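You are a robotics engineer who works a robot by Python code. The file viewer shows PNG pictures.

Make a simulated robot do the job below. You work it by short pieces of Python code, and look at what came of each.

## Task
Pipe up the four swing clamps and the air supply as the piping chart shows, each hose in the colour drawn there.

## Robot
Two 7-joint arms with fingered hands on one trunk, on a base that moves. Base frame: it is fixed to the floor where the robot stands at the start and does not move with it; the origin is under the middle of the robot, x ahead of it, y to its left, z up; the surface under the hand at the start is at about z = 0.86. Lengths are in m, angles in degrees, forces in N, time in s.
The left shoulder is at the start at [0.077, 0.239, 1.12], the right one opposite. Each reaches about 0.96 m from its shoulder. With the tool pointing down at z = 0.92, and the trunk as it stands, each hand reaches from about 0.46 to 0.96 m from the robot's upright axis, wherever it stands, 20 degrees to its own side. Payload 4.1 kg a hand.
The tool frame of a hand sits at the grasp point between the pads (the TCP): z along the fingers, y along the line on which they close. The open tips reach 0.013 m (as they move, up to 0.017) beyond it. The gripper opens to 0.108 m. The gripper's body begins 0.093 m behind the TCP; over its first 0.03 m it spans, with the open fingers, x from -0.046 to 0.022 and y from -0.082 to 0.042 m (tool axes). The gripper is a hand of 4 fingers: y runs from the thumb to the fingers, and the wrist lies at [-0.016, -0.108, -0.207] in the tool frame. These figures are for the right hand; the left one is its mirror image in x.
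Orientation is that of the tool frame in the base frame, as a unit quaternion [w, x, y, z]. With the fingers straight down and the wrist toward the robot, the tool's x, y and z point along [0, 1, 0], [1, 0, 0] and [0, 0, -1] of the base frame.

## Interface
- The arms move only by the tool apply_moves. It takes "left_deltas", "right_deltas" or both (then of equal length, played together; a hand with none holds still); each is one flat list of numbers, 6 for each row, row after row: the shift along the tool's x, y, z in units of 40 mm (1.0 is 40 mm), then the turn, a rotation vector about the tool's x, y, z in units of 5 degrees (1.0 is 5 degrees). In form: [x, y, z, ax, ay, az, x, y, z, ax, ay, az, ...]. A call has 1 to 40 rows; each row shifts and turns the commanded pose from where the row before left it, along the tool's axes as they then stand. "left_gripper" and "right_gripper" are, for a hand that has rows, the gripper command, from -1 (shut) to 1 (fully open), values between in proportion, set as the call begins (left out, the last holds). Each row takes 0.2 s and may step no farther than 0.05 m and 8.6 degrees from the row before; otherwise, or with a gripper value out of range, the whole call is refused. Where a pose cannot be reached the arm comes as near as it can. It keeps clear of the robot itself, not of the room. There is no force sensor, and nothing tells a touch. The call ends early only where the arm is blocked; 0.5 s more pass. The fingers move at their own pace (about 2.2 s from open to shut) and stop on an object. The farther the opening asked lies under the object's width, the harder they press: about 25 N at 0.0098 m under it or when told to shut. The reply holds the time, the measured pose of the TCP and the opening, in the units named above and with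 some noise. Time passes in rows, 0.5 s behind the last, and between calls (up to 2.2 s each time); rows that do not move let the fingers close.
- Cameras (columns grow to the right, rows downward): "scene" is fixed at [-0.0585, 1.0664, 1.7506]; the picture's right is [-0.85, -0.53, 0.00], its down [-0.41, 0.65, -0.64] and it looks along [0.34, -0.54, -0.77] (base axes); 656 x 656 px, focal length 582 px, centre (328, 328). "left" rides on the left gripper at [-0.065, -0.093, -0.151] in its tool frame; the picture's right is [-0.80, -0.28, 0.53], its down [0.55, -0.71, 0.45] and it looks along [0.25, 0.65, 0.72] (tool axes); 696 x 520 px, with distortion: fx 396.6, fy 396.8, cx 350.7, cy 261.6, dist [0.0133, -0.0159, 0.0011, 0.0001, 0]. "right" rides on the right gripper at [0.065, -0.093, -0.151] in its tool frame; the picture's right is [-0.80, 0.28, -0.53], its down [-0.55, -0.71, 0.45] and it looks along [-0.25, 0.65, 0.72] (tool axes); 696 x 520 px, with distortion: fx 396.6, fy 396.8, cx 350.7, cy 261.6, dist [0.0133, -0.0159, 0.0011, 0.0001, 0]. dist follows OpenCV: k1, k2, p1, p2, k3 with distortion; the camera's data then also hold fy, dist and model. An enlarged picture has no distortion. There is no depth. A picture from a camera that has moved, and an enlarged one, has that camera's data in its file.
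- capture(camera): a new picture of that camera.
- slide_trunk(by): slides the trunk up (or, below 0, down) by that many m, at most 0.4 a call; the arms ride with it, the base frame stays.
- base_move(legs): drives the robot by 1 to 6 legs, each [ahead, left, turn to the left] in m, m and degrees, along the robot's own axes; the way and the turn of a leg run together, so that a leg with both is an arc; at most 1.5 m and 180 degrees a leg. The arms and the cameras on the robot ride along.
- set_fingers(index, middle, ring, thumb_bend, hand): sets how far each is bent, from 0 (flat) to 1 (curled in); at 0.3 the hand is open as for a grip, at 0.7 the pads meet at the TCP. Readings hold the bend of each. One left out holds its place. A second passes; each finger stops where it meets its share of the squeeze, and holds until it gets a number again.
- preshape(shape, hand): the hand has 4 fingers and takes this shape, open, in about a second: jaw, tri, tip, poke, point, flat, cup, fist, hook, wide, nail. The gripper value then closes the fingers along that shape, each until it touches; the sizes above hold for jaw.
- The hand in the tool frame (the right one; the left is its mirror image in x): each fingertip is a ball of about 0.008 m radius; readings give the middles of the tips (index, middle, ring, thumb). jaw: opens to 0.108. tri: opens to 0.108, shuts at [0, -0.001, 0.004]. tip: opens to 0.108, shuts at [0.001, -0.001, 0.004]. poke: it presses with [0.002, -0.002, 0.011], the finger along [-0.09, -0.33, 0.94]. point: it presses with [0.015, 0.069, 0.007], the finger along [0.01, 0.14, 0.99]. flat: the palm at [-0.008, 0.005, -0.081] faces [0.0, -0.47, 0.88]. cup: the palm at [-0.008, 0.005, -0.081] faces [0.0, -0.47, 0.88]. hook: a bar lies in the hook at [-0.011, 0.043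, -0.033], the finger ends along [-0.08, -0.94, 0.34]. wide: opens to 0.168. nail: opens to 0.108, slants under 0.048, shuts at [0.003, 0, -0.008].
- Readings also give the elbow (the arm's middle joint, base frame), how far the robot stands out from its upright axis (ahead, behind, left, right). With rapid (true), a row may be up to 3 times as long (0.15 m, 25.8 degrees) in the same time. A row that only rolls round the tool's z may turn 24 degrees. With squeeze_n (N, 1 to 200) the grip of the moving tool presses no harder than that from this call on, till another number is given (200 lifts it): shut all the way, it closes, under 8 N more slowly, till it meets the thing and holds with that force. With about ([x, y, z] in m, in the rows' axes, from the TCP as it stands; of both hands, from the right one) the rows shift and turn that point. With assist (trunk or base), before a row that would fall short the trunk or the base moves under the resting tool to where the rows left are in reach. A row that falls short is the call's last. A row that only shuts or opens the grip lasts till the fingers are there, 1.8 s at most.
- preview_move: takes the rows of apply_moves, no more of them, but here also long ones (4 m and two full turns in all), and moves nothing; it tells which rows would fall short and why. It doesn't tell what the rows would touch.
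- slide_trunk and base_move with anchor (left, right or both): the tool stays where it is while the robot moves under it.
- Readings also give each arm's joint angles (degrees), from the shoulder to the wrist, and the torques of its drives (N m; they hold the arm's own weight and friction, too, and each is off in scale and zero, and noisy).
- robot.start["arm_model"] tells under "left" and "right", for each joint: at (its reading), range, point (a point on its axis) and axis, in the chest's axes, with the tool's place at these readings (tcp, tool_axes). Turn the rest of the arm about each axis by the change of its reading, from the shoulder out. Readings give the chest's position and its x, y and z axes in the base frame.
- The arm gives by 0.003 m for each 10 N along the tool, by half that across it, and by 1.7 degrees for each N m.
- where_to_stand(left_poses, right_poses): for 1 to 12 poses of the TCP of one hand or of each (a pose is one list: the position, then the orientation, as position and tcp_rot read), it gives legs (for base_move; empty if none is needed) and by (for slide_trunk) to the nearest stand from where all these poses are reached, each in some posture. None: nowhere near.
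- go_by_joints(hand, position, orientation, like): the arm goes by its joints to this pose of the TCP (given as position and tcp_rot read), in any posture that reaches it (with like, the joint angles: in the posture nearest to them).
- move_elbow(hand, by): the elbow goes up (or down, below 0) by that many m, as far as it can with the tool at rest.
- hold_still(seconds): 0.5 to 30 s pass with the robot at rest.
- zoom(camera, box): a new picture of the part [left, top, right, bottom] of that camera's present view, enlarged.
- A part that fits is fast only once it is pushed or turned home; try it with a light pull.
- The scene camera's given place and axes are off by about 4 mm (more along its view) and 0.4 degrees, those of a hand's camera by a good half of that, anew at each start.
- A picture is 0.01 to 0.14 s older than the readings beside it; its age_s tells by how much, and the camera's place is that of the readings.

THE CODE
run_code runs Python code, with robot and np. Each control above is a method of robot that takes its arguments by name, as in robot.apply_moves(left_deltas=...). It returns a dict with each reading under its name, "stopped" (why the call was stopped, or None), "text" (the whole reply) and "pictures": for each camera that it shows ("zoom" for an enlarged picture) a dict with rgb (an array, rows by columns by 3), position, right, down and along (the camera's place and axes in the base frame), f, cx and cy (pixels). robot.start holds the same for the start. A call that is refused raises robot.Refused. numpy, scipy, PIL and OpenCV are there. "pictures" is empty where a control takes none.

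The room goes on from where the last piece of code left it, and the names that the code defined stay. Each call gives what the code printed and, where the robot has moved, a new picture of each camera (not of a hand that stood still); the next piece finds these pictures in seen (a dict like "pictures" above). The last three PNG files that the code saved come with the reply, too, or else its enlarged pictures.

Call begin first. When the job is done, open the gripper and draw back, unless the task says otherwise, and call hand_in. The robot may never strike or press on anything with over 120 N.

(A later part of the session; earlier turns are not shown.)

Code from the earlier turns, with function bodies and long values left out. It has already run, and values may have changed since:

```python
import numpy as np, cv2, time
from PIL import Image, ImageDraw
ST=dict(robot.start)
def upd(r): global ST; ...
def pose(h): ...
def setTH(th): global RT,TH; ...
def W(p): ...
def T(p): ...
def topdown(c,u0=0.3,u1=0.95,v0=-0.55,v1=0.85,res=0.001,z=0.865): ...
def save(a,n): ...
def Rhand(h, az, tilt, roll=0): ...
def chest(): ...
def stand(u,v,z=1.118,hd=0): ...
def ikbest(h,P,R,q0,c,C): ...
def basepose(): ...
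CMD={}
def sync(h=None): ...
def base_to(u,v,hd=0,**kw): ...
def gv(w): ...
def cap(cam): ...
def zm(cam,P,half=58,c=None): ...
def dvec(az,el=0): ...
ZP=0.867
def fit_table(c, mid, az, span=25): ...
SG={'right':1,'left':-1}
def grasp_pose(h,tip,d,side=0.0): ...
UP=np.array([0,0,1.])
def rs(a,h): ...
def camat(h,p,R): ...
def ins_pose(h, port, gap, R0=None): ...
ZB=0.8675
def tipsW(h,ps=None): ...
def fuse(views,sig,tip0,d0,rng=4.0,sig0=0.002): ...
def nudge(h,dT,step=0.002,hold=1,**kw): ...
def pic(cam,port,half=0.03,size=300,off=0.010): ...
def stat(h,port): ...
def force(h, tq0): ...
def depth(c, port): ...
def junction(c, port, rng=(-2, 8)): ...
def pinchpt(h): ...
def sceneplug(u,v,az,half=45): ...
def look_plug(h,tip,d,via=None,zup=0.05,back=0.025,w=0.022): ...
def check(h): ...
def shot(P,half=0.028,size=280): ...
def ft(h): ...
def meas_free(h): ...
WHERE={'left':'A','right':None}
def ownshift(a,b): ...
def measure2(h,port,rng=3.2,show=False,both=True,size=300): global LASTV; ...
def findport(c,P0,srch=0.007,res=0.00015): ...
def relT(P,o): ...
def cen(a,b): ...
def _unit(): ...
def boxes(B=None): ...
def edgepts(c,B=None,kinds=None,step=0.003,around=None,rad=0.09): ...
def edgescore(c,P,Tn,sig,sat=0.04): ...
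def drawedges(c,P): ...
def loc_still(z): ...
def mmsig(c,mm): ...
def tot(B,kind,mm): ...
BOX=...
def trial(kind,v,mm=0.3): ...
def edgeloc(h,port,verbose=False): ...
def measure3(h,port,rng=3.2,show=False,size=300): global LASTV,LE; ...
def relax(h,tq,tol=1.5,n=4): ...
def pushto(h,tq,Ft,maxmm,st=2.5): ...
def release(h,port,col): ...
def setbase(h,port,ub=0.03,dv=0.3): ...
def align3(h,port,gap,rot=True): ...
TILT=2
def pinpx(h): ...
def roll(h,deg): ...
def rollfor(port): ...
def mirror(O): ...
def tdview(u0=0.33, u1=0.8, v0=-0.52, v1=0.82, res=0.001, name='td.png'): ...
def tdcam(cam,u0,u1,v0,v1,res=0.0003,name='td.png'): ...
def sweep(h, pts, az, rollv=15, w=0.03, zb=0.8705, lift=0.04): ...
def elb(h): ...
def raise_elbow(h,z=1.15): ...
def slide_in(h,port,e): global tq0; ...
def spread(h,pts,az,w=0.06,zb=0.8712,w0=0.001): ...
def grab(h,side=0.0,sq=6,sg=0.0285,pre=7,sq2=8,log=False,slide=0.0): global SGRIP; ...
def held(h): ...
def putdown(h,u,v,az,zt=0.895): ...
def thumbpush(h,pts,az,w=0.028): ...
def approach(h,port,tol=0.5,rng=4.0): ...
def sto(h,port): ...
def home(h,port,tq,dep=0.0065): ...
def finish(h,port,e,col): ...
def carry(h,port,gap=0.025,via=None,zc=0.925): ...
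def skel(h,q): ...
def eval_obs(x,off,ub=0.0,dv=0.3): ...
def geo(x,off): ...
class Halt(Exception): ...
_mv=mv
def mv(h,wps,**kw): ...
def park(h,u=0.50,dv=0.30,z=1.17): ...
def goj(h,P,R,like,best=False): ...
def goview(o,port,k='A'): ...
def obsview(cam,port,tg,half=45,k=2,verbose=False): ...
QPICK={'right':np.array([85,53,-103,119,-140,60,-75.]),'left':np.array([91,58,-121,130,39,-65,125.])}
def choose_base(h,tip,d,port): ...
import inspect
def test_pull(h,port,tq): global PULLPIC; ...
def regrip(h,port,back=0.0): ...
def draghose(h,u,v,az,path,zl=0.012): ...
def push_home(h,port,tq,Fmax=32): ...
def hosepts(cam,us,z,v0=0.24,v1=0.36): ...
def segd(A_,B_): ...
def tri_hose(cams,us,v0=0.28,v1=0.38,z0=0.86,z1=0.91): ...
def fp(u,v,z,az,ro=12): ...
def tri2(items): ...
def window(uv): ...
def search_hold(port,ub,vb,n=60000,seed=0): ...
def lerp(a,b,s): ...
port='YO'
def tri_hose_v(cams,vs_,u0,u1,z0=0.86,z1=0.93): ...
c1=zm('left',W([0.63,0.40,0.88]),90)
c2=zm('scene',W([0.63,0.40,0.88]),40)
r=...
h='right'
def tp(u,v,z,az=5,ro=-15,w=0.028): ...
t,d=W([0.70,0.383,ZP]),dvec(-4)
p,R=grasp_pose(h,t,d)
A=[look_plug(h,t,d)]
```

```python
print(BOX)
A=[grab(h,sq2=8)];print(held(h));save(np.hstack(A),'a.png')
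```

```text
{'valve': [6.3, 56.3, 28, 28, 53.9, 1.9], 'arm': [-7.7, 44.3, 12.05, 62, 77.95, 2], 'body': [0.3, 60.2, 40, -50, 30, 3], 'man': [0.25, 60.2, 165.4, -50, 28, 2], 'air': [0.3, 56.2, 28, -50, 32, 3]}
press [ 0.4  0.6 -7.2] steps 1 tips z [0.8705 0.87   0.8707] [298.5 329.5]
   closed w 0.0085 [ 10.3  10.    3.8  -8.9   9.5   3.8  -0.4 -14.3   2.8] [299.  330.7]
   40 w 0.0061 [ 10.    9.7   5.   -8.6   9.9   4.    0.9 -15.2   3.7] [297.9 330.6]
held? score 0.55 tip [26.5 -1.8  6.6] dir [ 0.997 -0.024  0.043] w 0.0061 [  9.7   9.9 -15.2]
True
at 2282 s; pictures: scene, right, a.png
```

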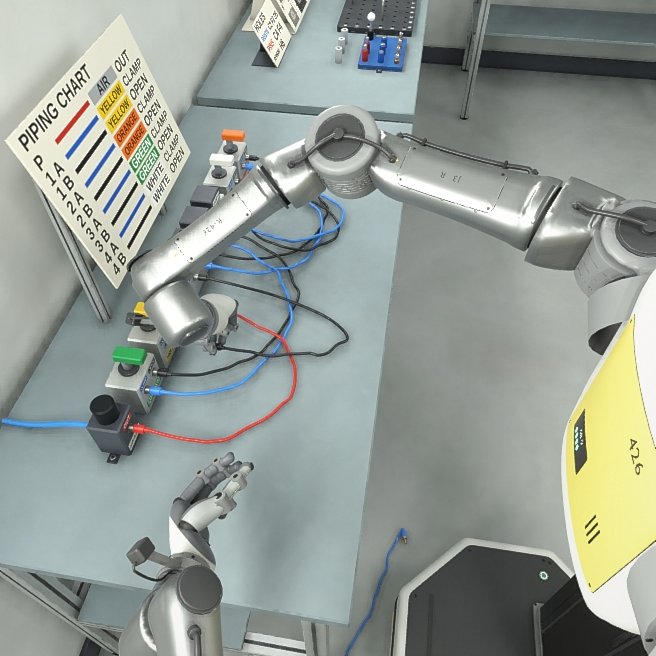

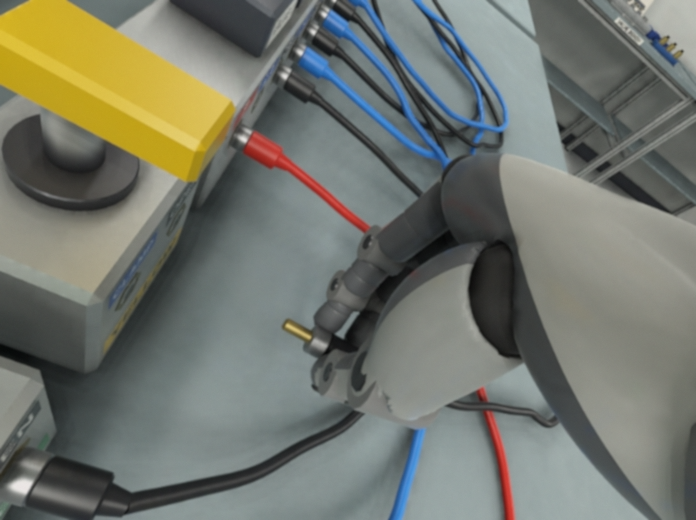

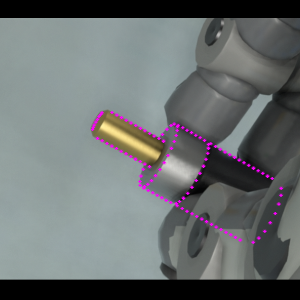

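```python
p1,R1=ins_pose(h,port,0.022,Rhand(h,0,TILT,8*rollfor(port)));mv(h,[(p1,R1)],step=0.006,ang=3,hold=2);print(held(h))
e=approach(h,port); save(LASTV,'b.png'); print(e, ST[h+'_joint angles'])
```

```text
right at [0.7129 0.3639 0.9132] err mm [ 0.3  0.9 -2.1] deg [ 0.  -0.5 -0.1] w 0.0061 q [  87.   37. -108.   56. -105.   89.  -48.]
True
tip-port [-19.41   1.53  -3.63] az,el [-2.2 -2.3] [('r', 0.53, 0.0, -0.1), ('l', 0.38, -0.0, 0.1)] n 2 edge 0.71 [ 0.6 -1.1  0.1] inhand [28.  -3.9  8.3] w 0.0061
tip-port [-5.16 -0.34  0.3 ] az,el [0.9 0.7] [('r', 0.53, 0.0, -0.2), ('l', 0.41, -0.0, 0.2)] n 2 edge 0.7 [-0.9 -0.3 -0.8] inhand [27.8 -3.7  6.9] w 0.0063
[-0.0052 -0.0003  0.0003] [87.4, 37.2, -108.1, 55.7, -106.3, 86.2, -48.6]
at 2286 s; pictures: scene, right, b.png
```

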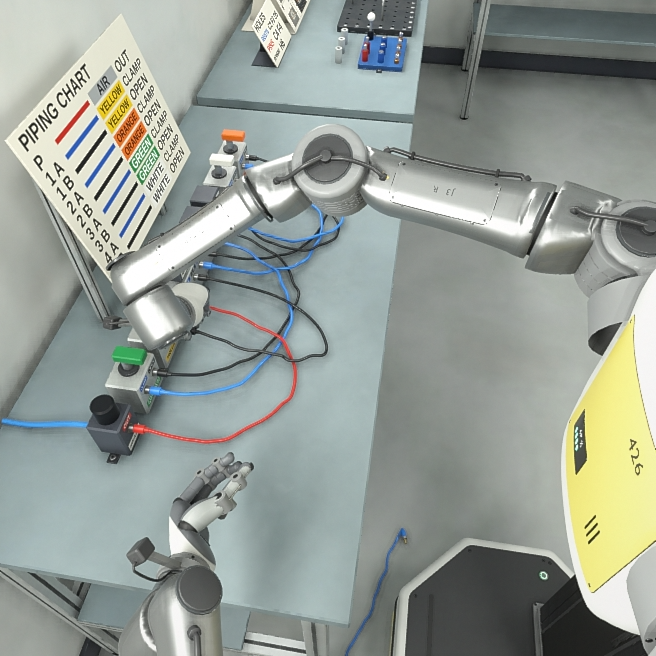

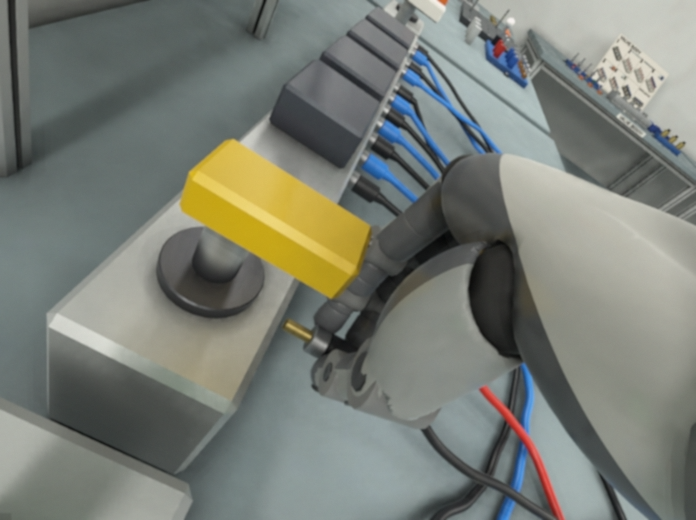

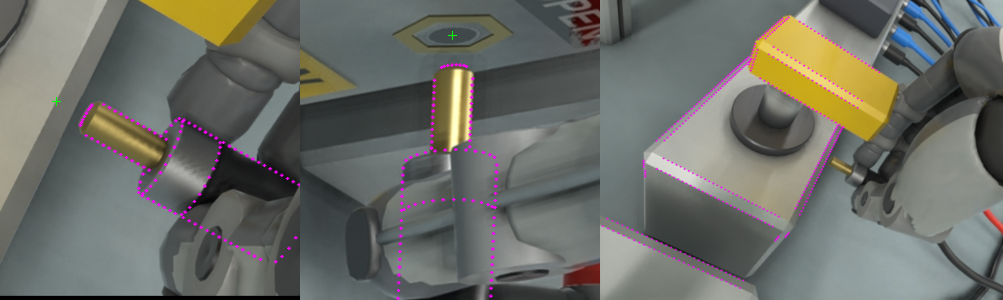

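```python
finish(h,port,e,'black')
```

```text
[(-0.5, -0.0), (0.5, -0.0), (1.5, 0.1), (2.5, 0.3), (4.0, 1.2), (5.5, 3.4), (7.0, 4.3), (8.5, 3.1), (9.7, 5.1), (10.9, 6.6)] [ 6.6  0.4 -0.4]
relax [-0.5 -0.2 -0.3]
standoff before (6.7, 1.27)
closed [ 3.4  0.6 -0.8] 0.0033 [  8.7   9.2   4.8  -8.2   3.6   3.7  -0.7 -15.1   3.5]
push [(2.5, 5.7), (5.0, 12.7), (7.5, 15.8), (9.9, 12.5), (12.4, 16.5), (14.5, 22.3)]
(0.8, 1.45) [22.3  2.3 -2.9] | 
pull [(4.0, 12.4), (8.0, 1.2), (10.2, -3.8)] push [(4.0, 6.1), (8.0, 16.6), (10.1, 22.4)]
relax [ 2.3  2.  -1.9] standoff pulled (0.85, 1.56)
standoff (0.95, 1.55) 2 (1.05, 1.1)
at 2326 s; pictures: scene, right, p.png, a.png
```

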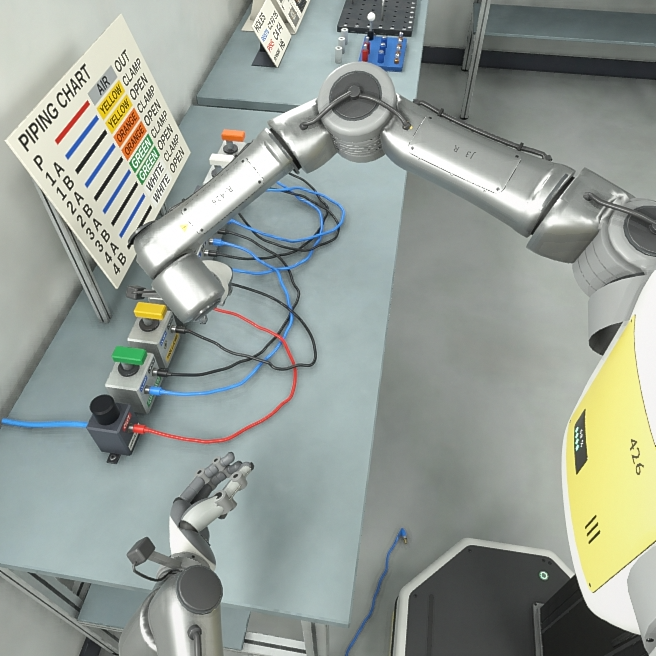

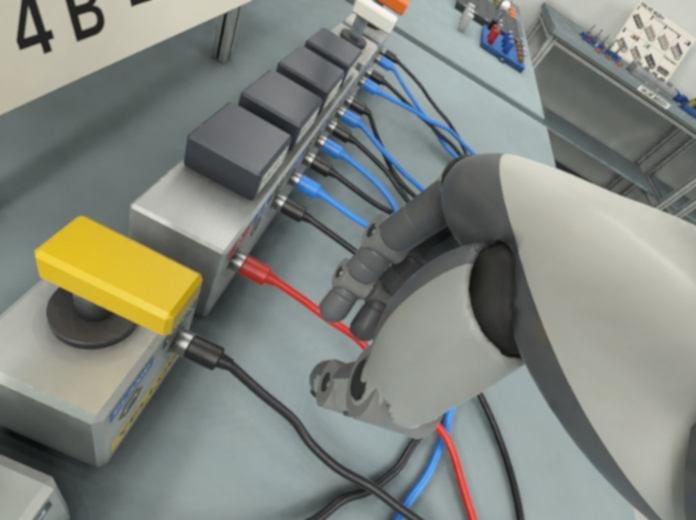

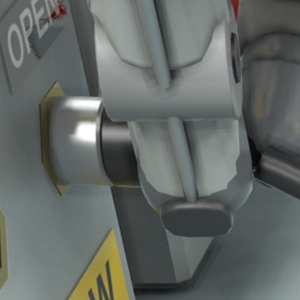

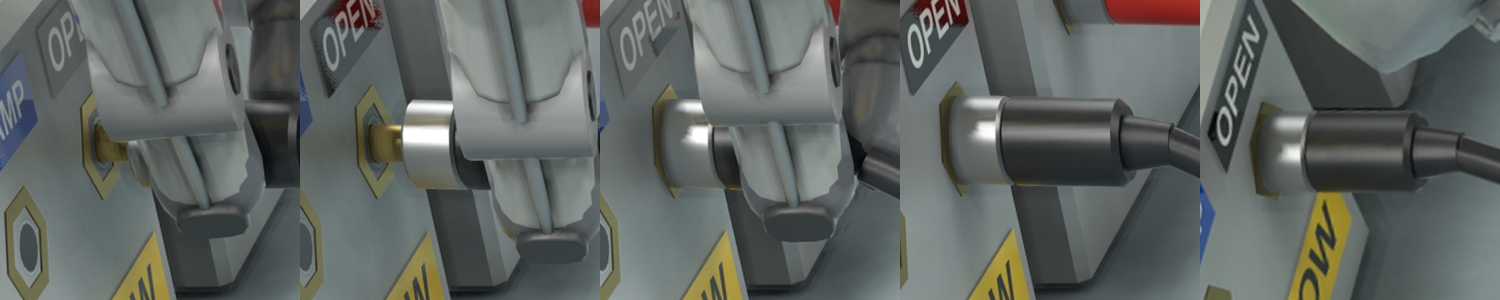

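```python
park('left',u=0.48,dv=0.32,z=1.15);park('right',u=0.48,dv=0.30,z=1.15)
base_to(-0.42,0.66)
print(ST['stands out'],ST['trunk travel left (down, up)'])
r=upd(robot.slide_trunk(by=-0.4));sync();print(r['stopped'],chest()[0],T(pose('left')[0]),T(pose('right')[0]))
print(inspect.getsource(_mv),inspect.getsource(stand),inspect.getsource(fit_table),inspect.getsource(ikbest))
```

```text
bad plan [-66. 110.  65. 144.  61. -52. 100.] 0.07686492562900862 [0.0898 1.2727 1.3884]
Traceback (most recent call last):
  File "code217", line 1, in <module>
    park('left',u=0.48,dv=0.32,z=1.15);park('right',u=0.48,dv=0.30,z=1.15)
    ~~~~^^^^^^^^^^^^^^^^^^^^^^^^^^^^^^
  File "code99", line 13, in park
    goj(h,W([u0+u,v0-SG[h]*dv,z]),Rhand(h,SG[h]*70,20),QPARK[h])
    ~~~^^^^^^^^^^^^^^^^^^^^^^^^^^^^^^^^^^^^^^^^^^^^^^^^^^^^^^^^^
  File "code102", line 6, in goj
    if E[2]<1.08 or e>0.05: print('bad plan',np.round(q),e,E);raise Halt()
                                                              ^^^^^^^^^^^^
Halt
at 2328 s; pictures: scene, left
```

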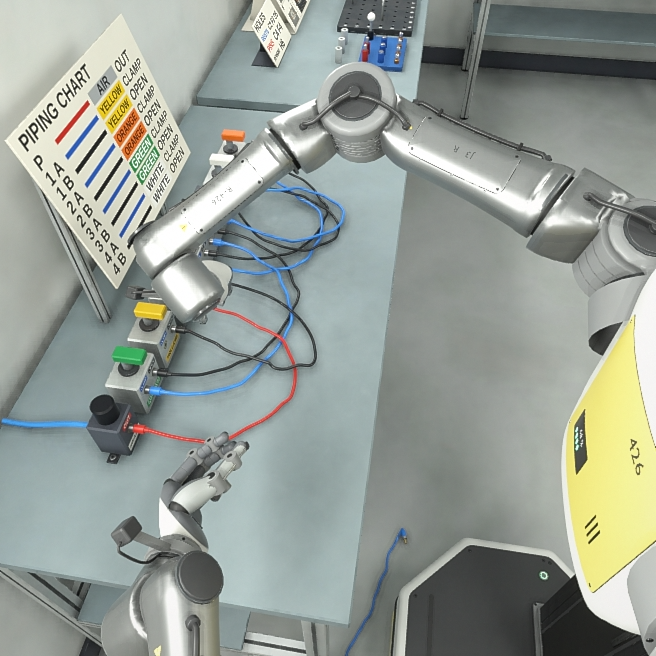

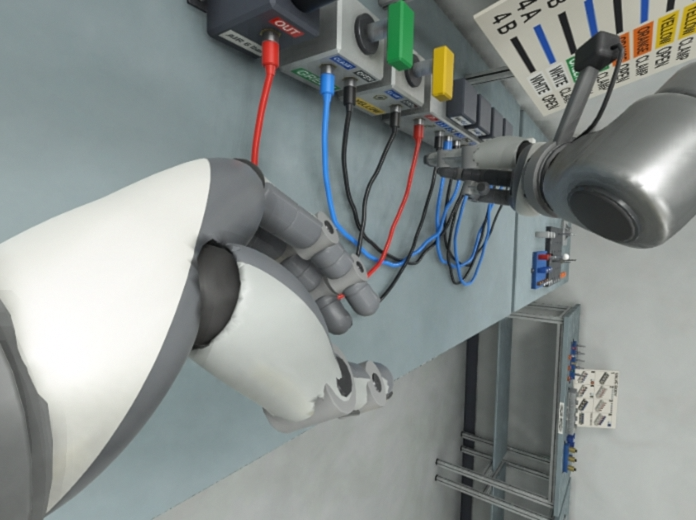

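```python
(u0,v0),_=basepose();WHERE['left']=None
mv('right',[(W([0.62,0.38,1.05]),Rhand('right',40,TILT)),(W([u0+0.58,v0-0.20,1.05]),Rhand('right',85,TILT))],step=0.02,quiet=True)
goj('left',W([u0+0.58,v0+0.20,1.05]),Rhand('left',-100,TILT),QPICK['left'])
base_to(-0.44,0.66)
print(ST['stands out'],ST['trunk travel left (down, up)'])
r=upd(robot.slide_trunk(by=-0.4));sync();print(r['stopped'],chest()[0],T(pose('left')[0]),T(pose('right')[0]))
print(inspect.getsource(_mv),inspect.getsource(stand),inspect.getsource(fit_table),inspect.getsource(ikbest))
```

```text
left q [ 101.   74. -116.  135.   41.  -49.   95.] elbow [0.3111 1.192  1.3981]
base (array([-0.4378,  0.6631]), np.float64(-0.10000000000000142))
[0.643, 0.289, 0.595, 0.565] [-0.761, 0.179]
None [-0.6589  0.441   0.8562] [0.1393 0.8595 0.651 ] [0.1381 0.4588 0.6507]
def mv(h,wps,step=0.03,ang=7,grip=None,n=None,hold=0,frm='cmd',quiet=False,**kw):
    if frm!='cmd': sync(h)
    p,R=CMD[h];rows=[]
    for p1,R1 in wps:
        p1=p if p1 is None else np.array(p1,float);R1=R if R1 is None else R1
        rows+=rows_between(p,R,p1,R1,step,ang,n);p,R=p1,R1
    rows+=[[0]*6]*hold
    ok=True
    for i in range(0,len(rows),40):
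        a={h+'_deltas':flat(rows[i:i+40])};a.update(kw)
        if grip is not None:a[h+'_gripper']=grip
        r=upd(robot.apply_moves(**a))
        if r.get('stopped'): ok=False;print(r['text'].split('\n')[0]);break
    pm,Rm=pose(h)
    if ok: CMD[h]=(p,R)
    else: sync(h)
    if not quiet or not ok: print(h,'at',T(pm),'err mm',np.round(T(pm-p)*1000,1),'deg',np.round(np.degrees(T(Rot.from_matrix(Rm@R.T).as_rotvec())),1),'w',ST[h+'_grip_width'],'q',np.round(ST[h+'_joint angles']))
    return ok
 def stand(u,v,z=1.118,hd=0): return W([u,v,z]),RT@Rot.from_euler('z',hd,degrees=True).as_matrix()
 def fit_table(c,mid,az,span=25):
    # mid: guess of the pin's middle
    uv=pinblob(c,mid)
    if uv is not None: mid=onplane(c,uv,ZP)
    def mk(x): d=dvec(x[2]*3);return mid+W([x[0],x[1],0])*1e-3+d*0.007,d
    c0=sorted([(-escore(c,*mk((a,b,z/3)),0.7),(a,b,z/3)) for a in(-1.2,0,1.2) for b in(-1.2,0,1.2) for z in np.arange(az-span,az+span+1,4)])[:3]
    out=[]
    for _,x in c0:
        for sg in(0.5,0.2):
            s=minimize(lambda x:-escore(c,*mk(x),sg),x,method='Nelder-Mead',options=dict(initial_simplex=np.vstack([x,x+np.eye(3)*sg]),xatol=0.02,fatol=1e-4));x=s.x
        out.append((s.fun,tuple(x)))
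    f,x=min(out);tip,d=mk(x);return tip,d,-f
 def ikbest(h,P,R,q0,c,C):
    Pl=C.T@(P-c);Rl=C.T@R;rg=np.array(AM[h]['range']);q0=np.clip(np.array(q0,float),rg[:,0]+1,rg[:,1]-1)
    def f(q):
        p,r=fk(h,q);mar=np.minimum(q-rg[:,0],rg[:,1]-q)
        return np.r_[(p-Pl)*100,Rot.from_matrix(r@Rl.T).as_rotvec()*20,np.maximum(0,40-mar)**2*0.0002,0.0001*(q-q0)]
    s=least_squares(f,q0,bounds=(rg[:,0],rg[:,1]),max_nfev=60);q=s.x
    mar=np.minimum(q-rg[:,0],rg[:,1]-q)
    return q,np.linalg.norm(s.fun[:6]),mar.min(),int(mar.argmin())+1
at 2342 s; pictures: scene, right, left
```

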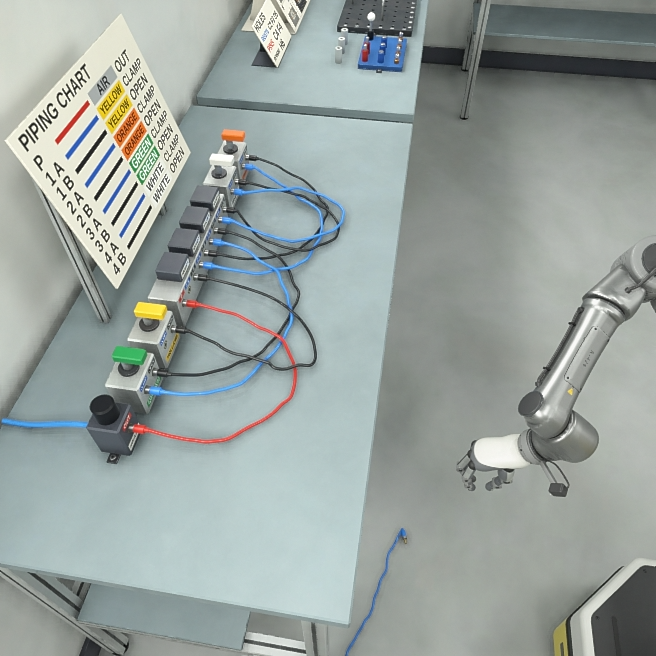

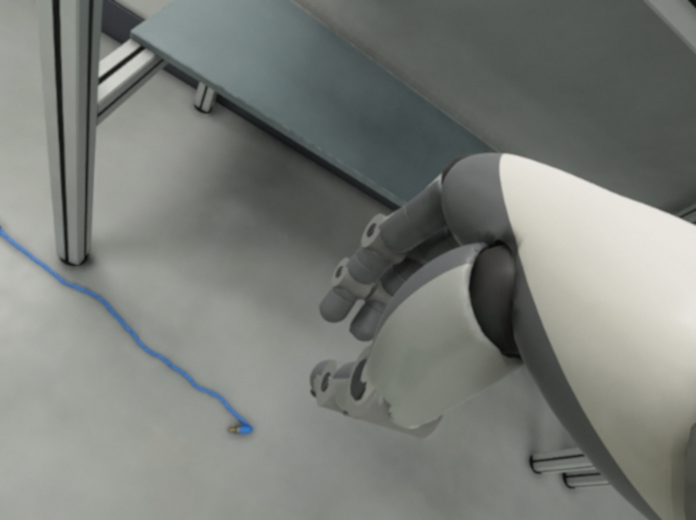

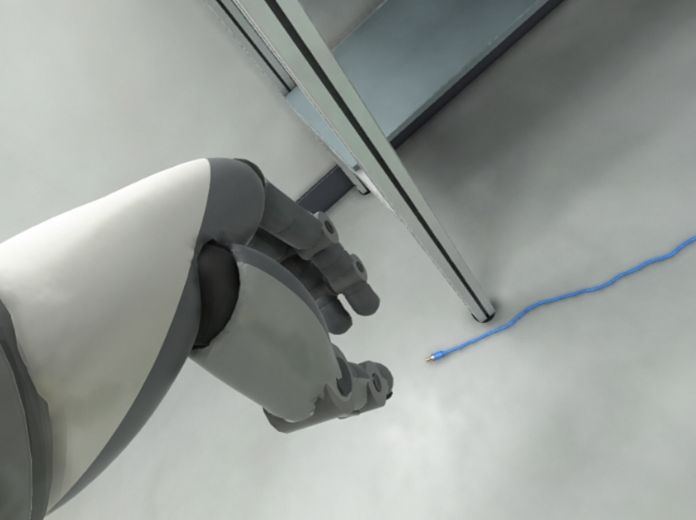

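```python
def mv(h,wps,**kw):
    ok=_mv(h,wps,**kw)
    e=np.linalg.norm(pose(h)[0]-CMD[h][0])
    if not ok or e>0.02:
        print('fell short/blocked',h,round(e,3),ST[h+'_joint angles'],elb(h));sync(h);raise Halt()
    E=elb(h)
    if E[2]<1.03 and E[0]>0.25: print('LOW ELBOW',h,E);raise Halt()
    return ok
def floorview(cams,u0=0.05,u1=0.55,v0=0.2,v1=1.05,res=0.0008,z=0.004,name='td.png'):
    outs=[]
    for cam in cams:
        out=topdown(cap(cam),u0,u1,v0,v1,res,z);im=Image.fromarray(out);d=ImageDraw.Draw(im);k=20 if v1-v0>0.3 else 50
        for v in np.arange(np.ceil(v0*k),v1*k)/k: x=(v1-v)/res;d.line([(x,0),(x,8)],fill=(255,0,255));d.text((x+2,8),'%.2f'%v,fill=(255,0,255))
        for u in np.arange(np.ceil(u0*k),u1*k)/k: y=(u1-u)/res;d.line([(0,y),(8,y)],fill=(255,0,255));d.text((10,y-5),'%.2f'%u,fill=(255,0,255))
        outs.append(np.array(im))
    save(np.vstack(outs),name)
r=upd(robot.slide_trunk(by=-0.33));sync();print(r['stopped'],chest()[0],T(pose('left')[0]),T(pose('right')[0]),elb('left'),elb('right'),ST['trunk travel left (down, up)'])
floorview(['right','left'],u0=0.15,u1=0.50,res=0.0008)
```

```text
None [-0.6602  0.4389  0.5272] [0.1395 0.8574 0.3201] [0.1371 0.4576 0.3196] [-0.1124  1.1751  0.6701] [-0.0958  0.1753  0.6844] [-0.031, 0.909]
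at 2347 s; pictures: scene, right, left, td.png
```

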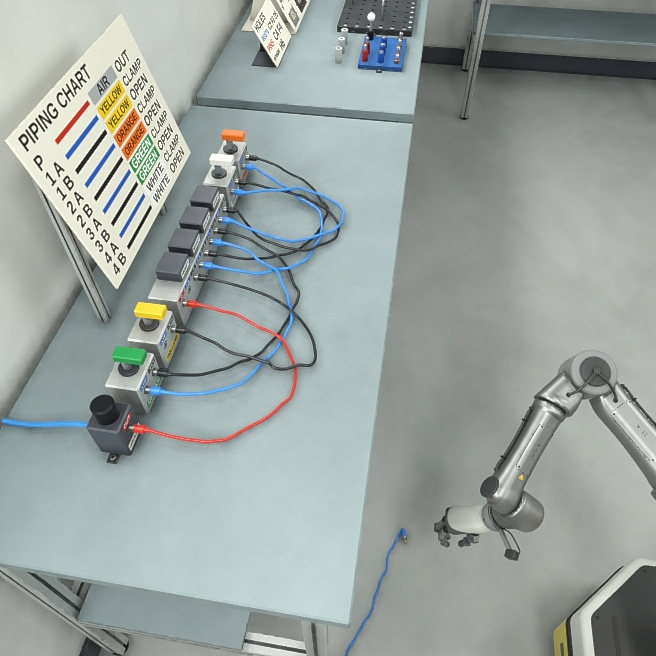

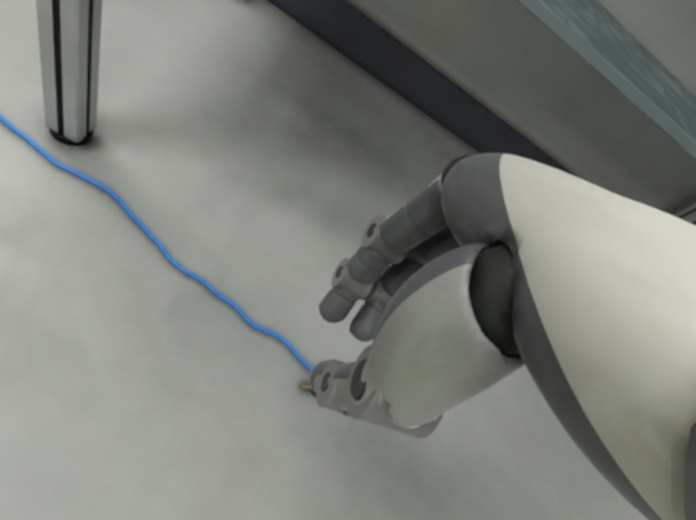

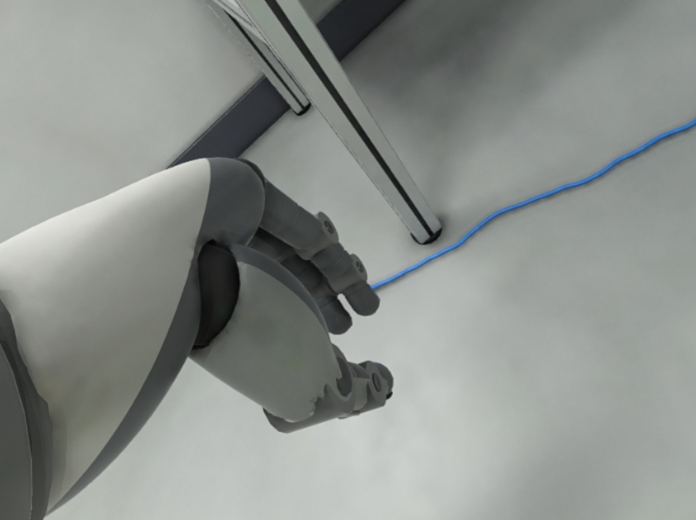

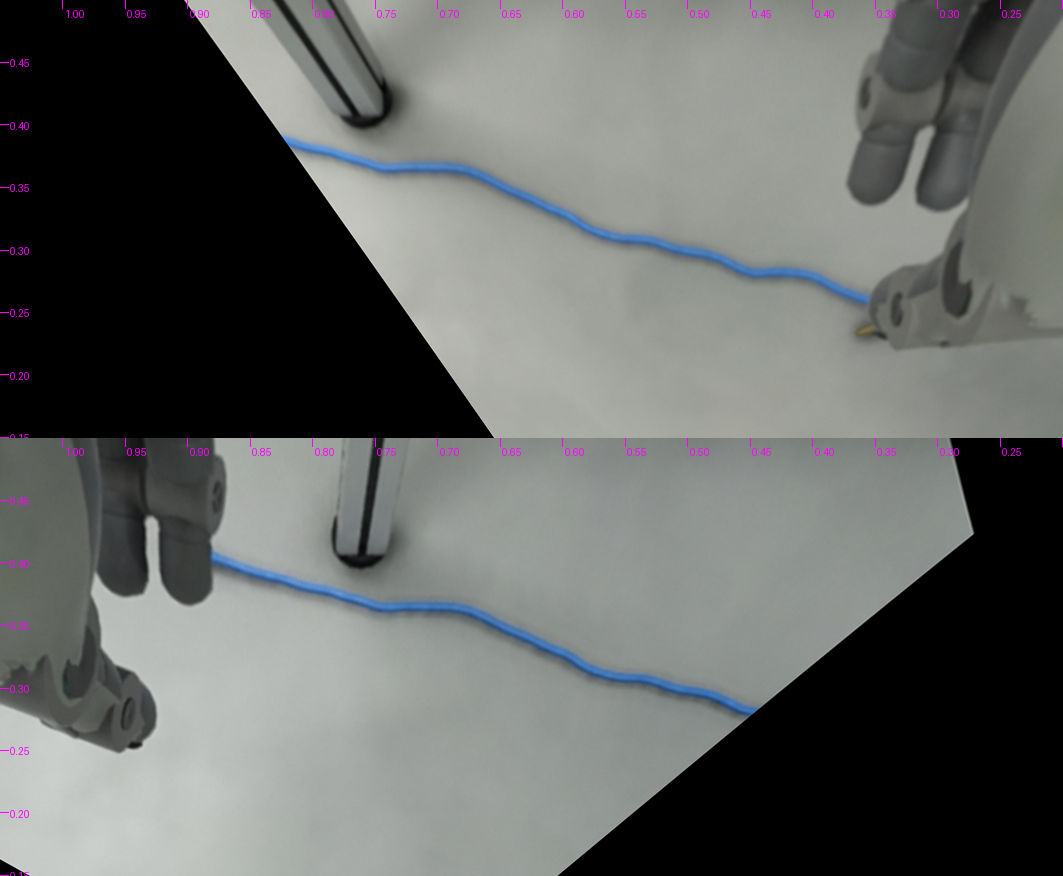

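```python
base_to(-0.34,0.56)
h='right';R=Rhand(h,75,0)
mv(h,[(W([0.29,0.48,0.20]),R),(W([0.30,0.51,0.07]),R)],step=0.02,grip=gv(0.022),hold=2,quiet=True,squeeze_n=200)
print(ST[h+'_joint angles'],elb(h),chest()[0])
floorview(['right'],u0=0.24,u1=0.38,v0=0.48,v1=0.66,res=0.0003,z=0.003)
```

```text
base (array([-0.3386,  0.5565]), np.float64(-0.6000000000000014))
[82.1, 25.7, -104.1, 81.2, -133.2, 62.9, -70.5] [0.1247 0.2747 0.4961] [-0.5294  0.3795  0.5257]
at 2352 s; pictures: scene, right, left, td.png
```

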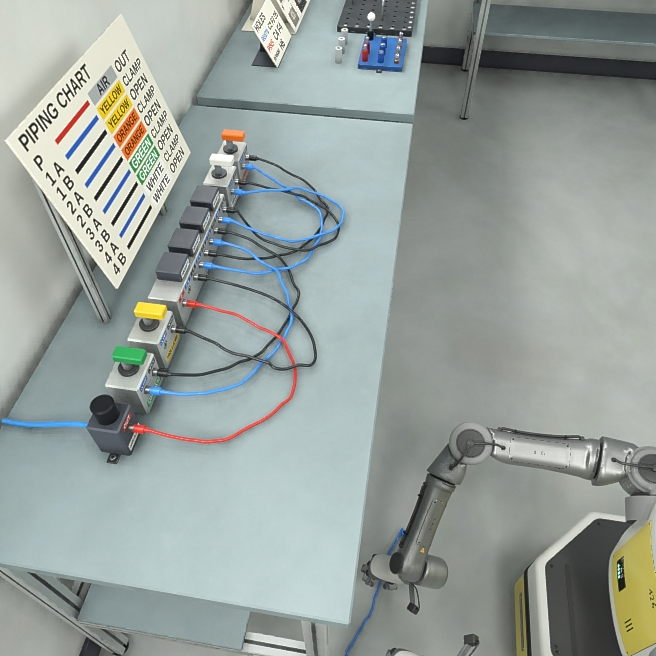

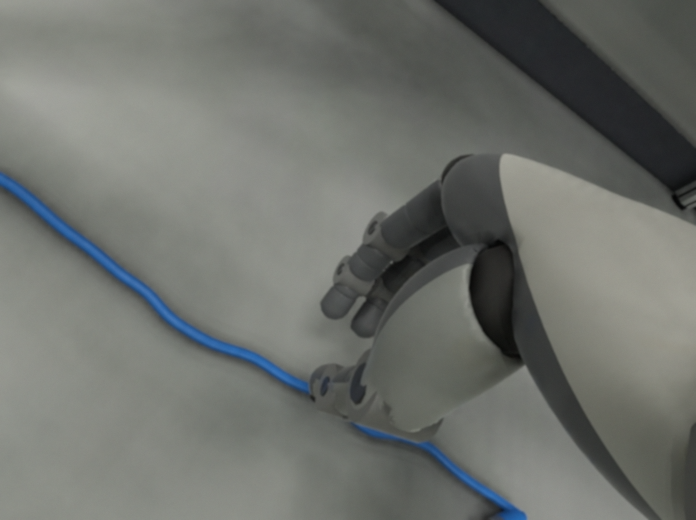

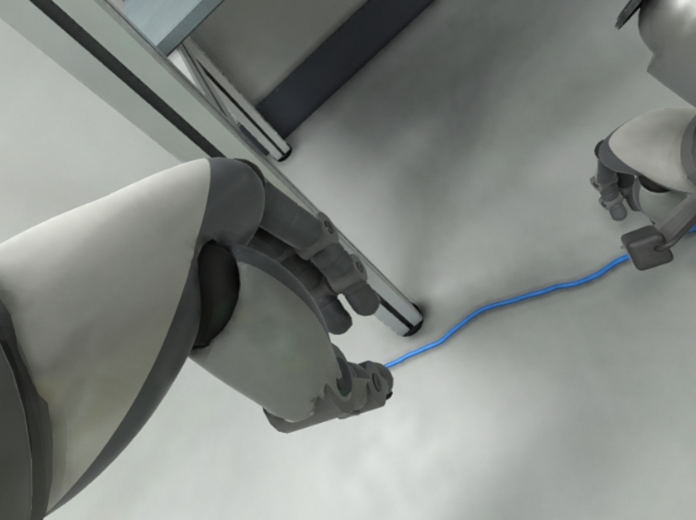

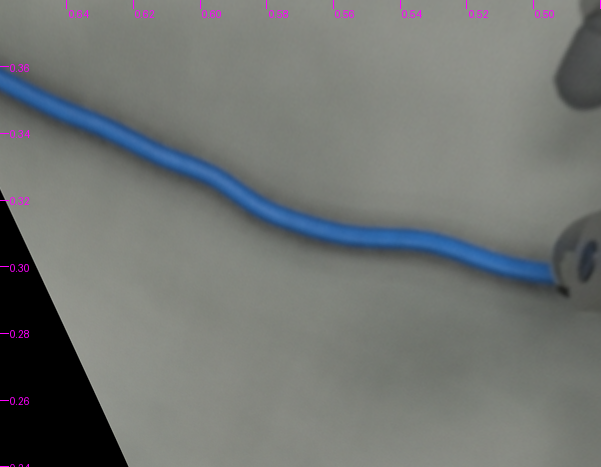

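```python
R=Rhand(h,85,0);P=W([0.309,0.548,0.009])-R@pinchpt(h)
mv(h,[(P+UP*0.04,R),(P+UP*0.02,R)],step=0.01,grip=gv(0.02),hold=2,quiet=True)
mv(h,[(P+UP*0.006,R)],step=0.005,hold=1,frm='meas',quiet=True);tq=np.array(ST[h+'_joint torques']);nudge(h,[0,0,-0.006],step=0.003)
for i in range(6):
    F=force(h,tq)
    if -F[2]>5: break
    nudge(h,[0,0,-0.001])
print('press',F,i,tipsW(h)[:,2])
upd(robot.apply_moves(**{h+'_deltas':[0]*6*6,h+'_gripper':-1,'squeeze_n':8}));print('closed',ST[h+'_grip_width'],ft(h))
A=[rs(zm(h,pose(h)[0],100)['rgb'],350)]
nudge(h,[0,0,0.012],step=0.002,hold=1);print('lifted',ft(h));A.append(rs(zm(h,pose(h)[0],100)['rgb'],350))
nudge(h,[0,0,0.03],step=0.004,hold=1);print('lifted',ft(h));A.append(rs(zm(h,pose(h)[0],100)['rgb'],350))
save(np.hstack(A),'a.png')
```

```text
press [ 0.6 -1.5 -7.6] 2 [0.0082 0.0074 0.0091]
closed 0.0001 [10.1  5.3  5.3 -9.8  5.8  5.   0.7 -7.   4.2]
lifted [ 8.9  3.9  4.8 -9.9  0.9  3.3  2.5 -2.2  1.8]
lifted [  9.8   4.1   4.1 -10.3   0.2   2.    1.4  -1.3   1.4]
at 2365 s; pictures: scene, right, a.png
```

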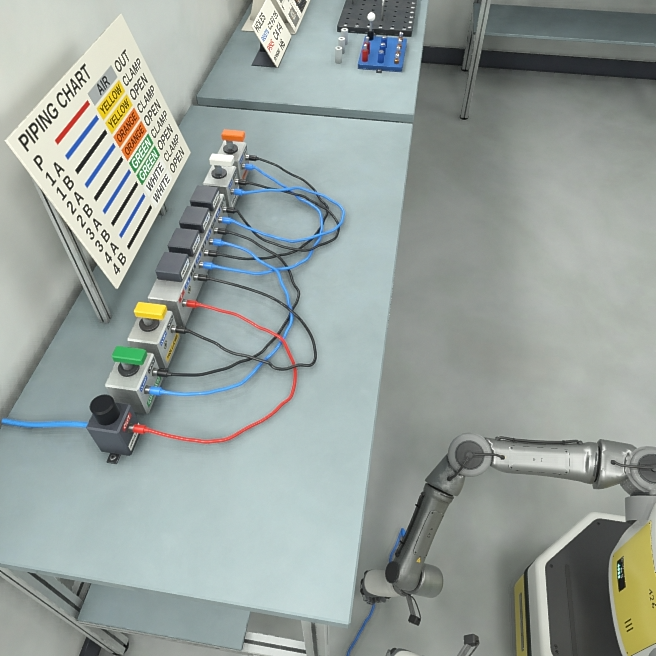

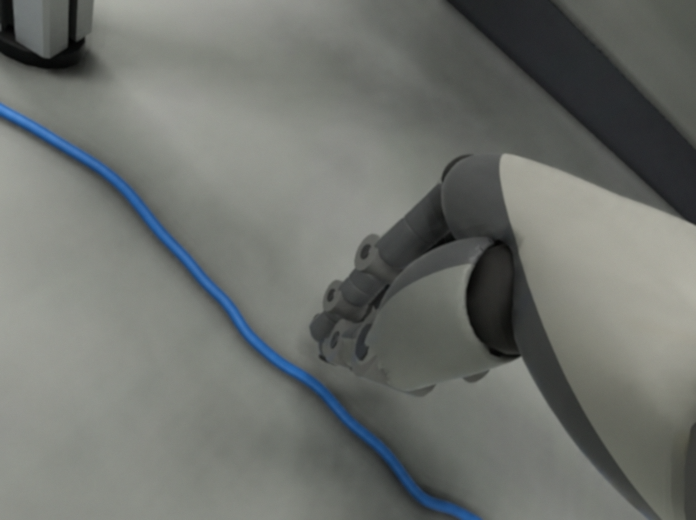

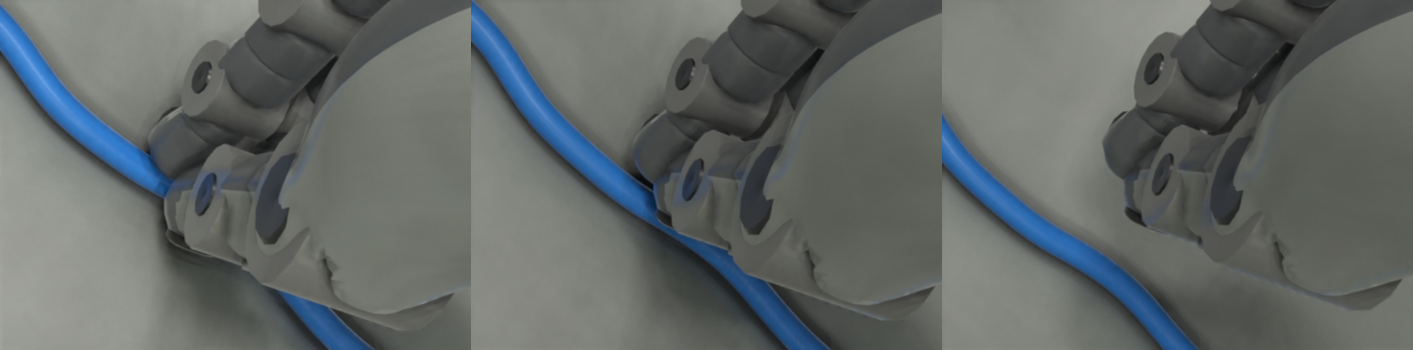

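```python
mv(h,[(W([0.24,0.29,0.07]),Rhand(h,90,0))],step=0.02,grip=gv(0.03),hold=2,quiet=True,squeeze_n=200)
print(ST[h+'_joint angles'],elb(h))
floorview(['right'],u0=0.18,u1=0.32,v0=0.28,v1=0.44,res=0.00025,z=0.006)
```

```text
[79.7, 56.8, -114.1, 104.1, -152.4, 43.3, -75.4] [0.0527 0.0892 0.547 ]
at 2369 s; pictures: scene, right, td.png
```

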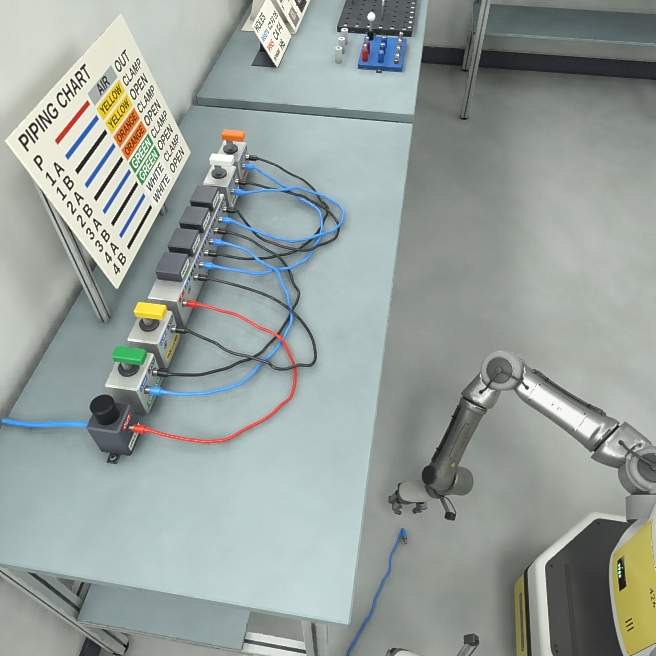

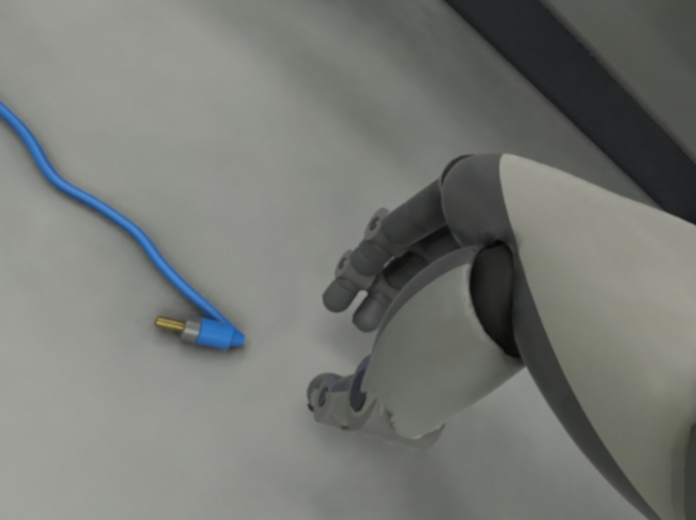

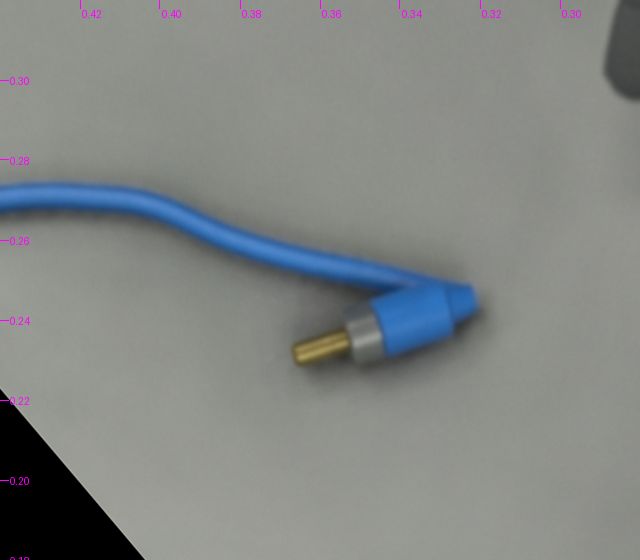

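```python
def fsweep(h,pts,az,rollv=12,w=0.03,zb=0.0105,lift=0.04):
    R=Rhand(h,az,0,SG[h]*rollv);f=np.array([0,w/2+0.008,0.004]);P=[W([u,v,zb])-R@f for u,v in pts]
    mv(h,[(P[0]+UP*0.05,R),(P[0]+UP*0.025,R)],step=0.015,grip=gv(w),hold=2,quiet=True,squeeze_n=200)
    tq=np.array(ST[h+'_joint torques']);mv(h,[(P[0],R)],step=0.005,hold=1,frm='meas',quiet=True);print('down',force(h,tq),tipsW(h)@RT)
    mv(h,[(p,R) for p in P[1:]],step=0.004,hold=1,quiet=True);print('end',force(h,tq))
    mv(h,[(P[-1]+UP*lift,R)],step=0.01,quiet=True)
nk=np.array([0.246,0.322]);pts=[]
for a,r in[(94,0.057),(98,0.044),(115,0.040),(140,0.039),(165,0.039),(190,0.039),(215,0.039),(238,0.039)]:
    q=nk+r*np.array([np.cos(np.radians(a)),np.sin(np.radians(a))]);pts.append((q[0],q[1]+0.0095))
fsweep(h,pts,90,zb=0.0095)
mv(h,[(W([0.24,0.22,0.07]),Rhand(h,90,0))],step=0.02,hold=2,quiet=True)
floorview(['right'],u0=0.17,u1=0.31,v0=0.24,v1=0.42,res=0.00025,z=0.006)
```

```text
down [ 0.1  0.2 -2.8] [[0.2405 0.398  0.0089]
 [0.2406 0.3792 0.01  ]
 [0.1956 0.3875 0.0206]]
end [-0.3 -0.2 -3.3]
at 2383 s; pictures: scene, right, td.png
```

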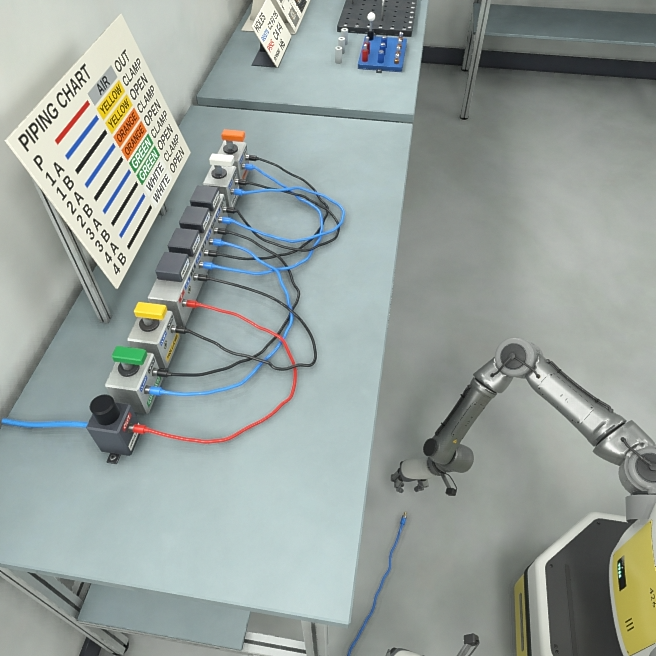

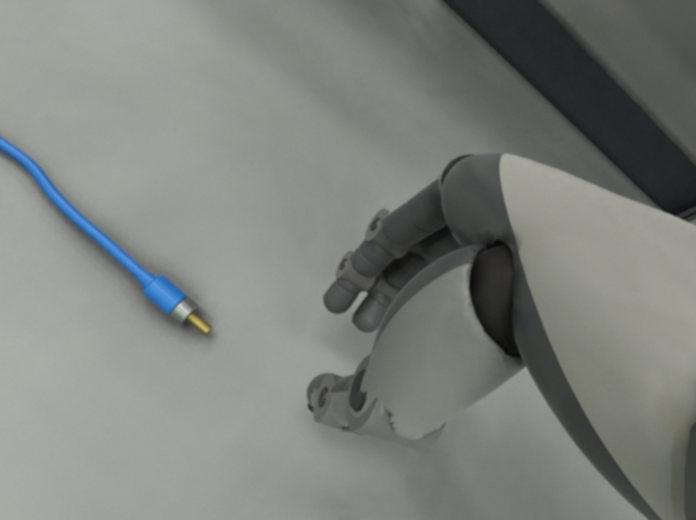

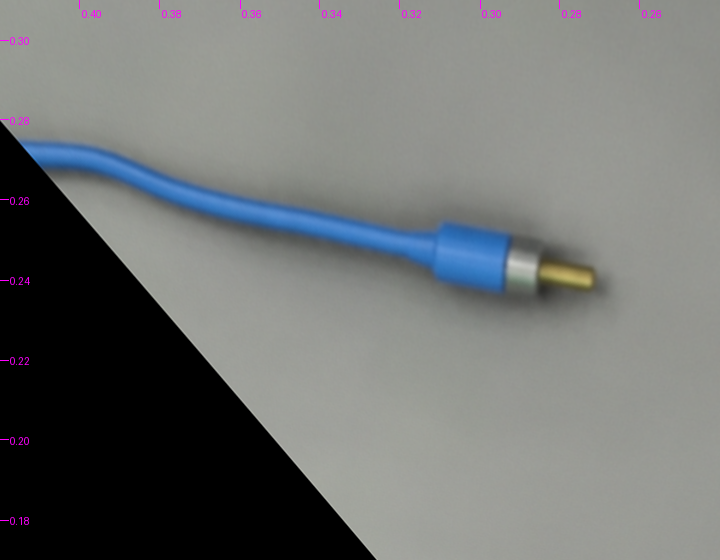

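```python
mv('left',[(W([0.18,0.78,0.16]),Rhand('left',-105,15))],step=0.02,quiet=True)
mv('right',[(W([0.17,0.30,0.16]),Rhand('right',40,0))],step=0.02,quiet=True)
base_to(-0.25,0.46)
print(T(pose('left')[0]),T(pose('right')[0]),ST['left_joint angles'],ST['right_joint angles'])
ZP0,ZB0=ZP,ZB;ZP,ZB=ZP0-0.86,ZB0-0.86
t,d=W([0.2405,0.271,ZP]),dvec(-99);p,R=grasp_pose(h,t,d);c,C=chest();q0=np.array(ST['right_joint angles'])
for P,RR in[(p+UP*0.12,Rhand(h,0,2)),(p+UP*0.12,Rhand(h,-50,2)),(p+UP*0.12,R),(p,R),(W([0.22,0.30,0.2]),Rhand(h,-90,15)),(W([0.20,0.30,0.38]),Rhand(h,-80,25))]:
    q,e,m,j=ikbest(h,P,RR,q0,c,C);print(np.round(q),round(e,2),round(m),j,np.round(skel(h,q)[:3],2).tolist());q0=q
```

```text
base (array([-0.2496,  0.4594]), np.float64(-0.20000000000000284))
[0.271  0.6835 0.1615] [0.259  0.2019 0.1615] [66.7, 77.2, -108.8, 125.6, 6.0, -29.2, 106.7] [80.3, 56.5, -98.9, 117.9, -129.0, 89.2, -43.8]
[  92.   30. -116.   97.  -95.   84.   -5.] 0.0 31 6 [[0.22, 0.17, 0.56], [0.26, 0.24, 0.49], [0.22, 0.41, 0.34]]
[  88.   32. -115.   81.  -68.   85.   17.] 0.0 30 6 [[0.21, 0.14, 0.54], [0.28, 0.2, 0.48], [0.31, 0.39, 0.34]]
[  80.   42. -109.   78.  -52.   77.   46.] 0.0 38 6 [[0.19, 0.07, 0.51], [0.27, 0.12, 0.45], [0.35, 0.31, 0.34]]
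[  68.   33. -108.   63.  -56.   75.   39.] 0.0 39 3 [[0.18, 0.1, 0.42], [0.26, 0.14, 0.35], [0.35, 0.31, 0.22]]
[  92.   38. -115.   85.  -52.   84.   54.] 0.0 31 6 [[0.21, 0.12, 0.58], [0.28, 0.18, 0.52], [0.33, 0.37, 0.4]]
[ 118.   38. -123.   96.  -42.   95.   52.] 0.0 20 6 [[0.17, 0.16, 0.74], [0.24, 0.23, 0.69], [0.29, 0.42, 0.56]]
at 2390 s; pictures: scene, right, left
```

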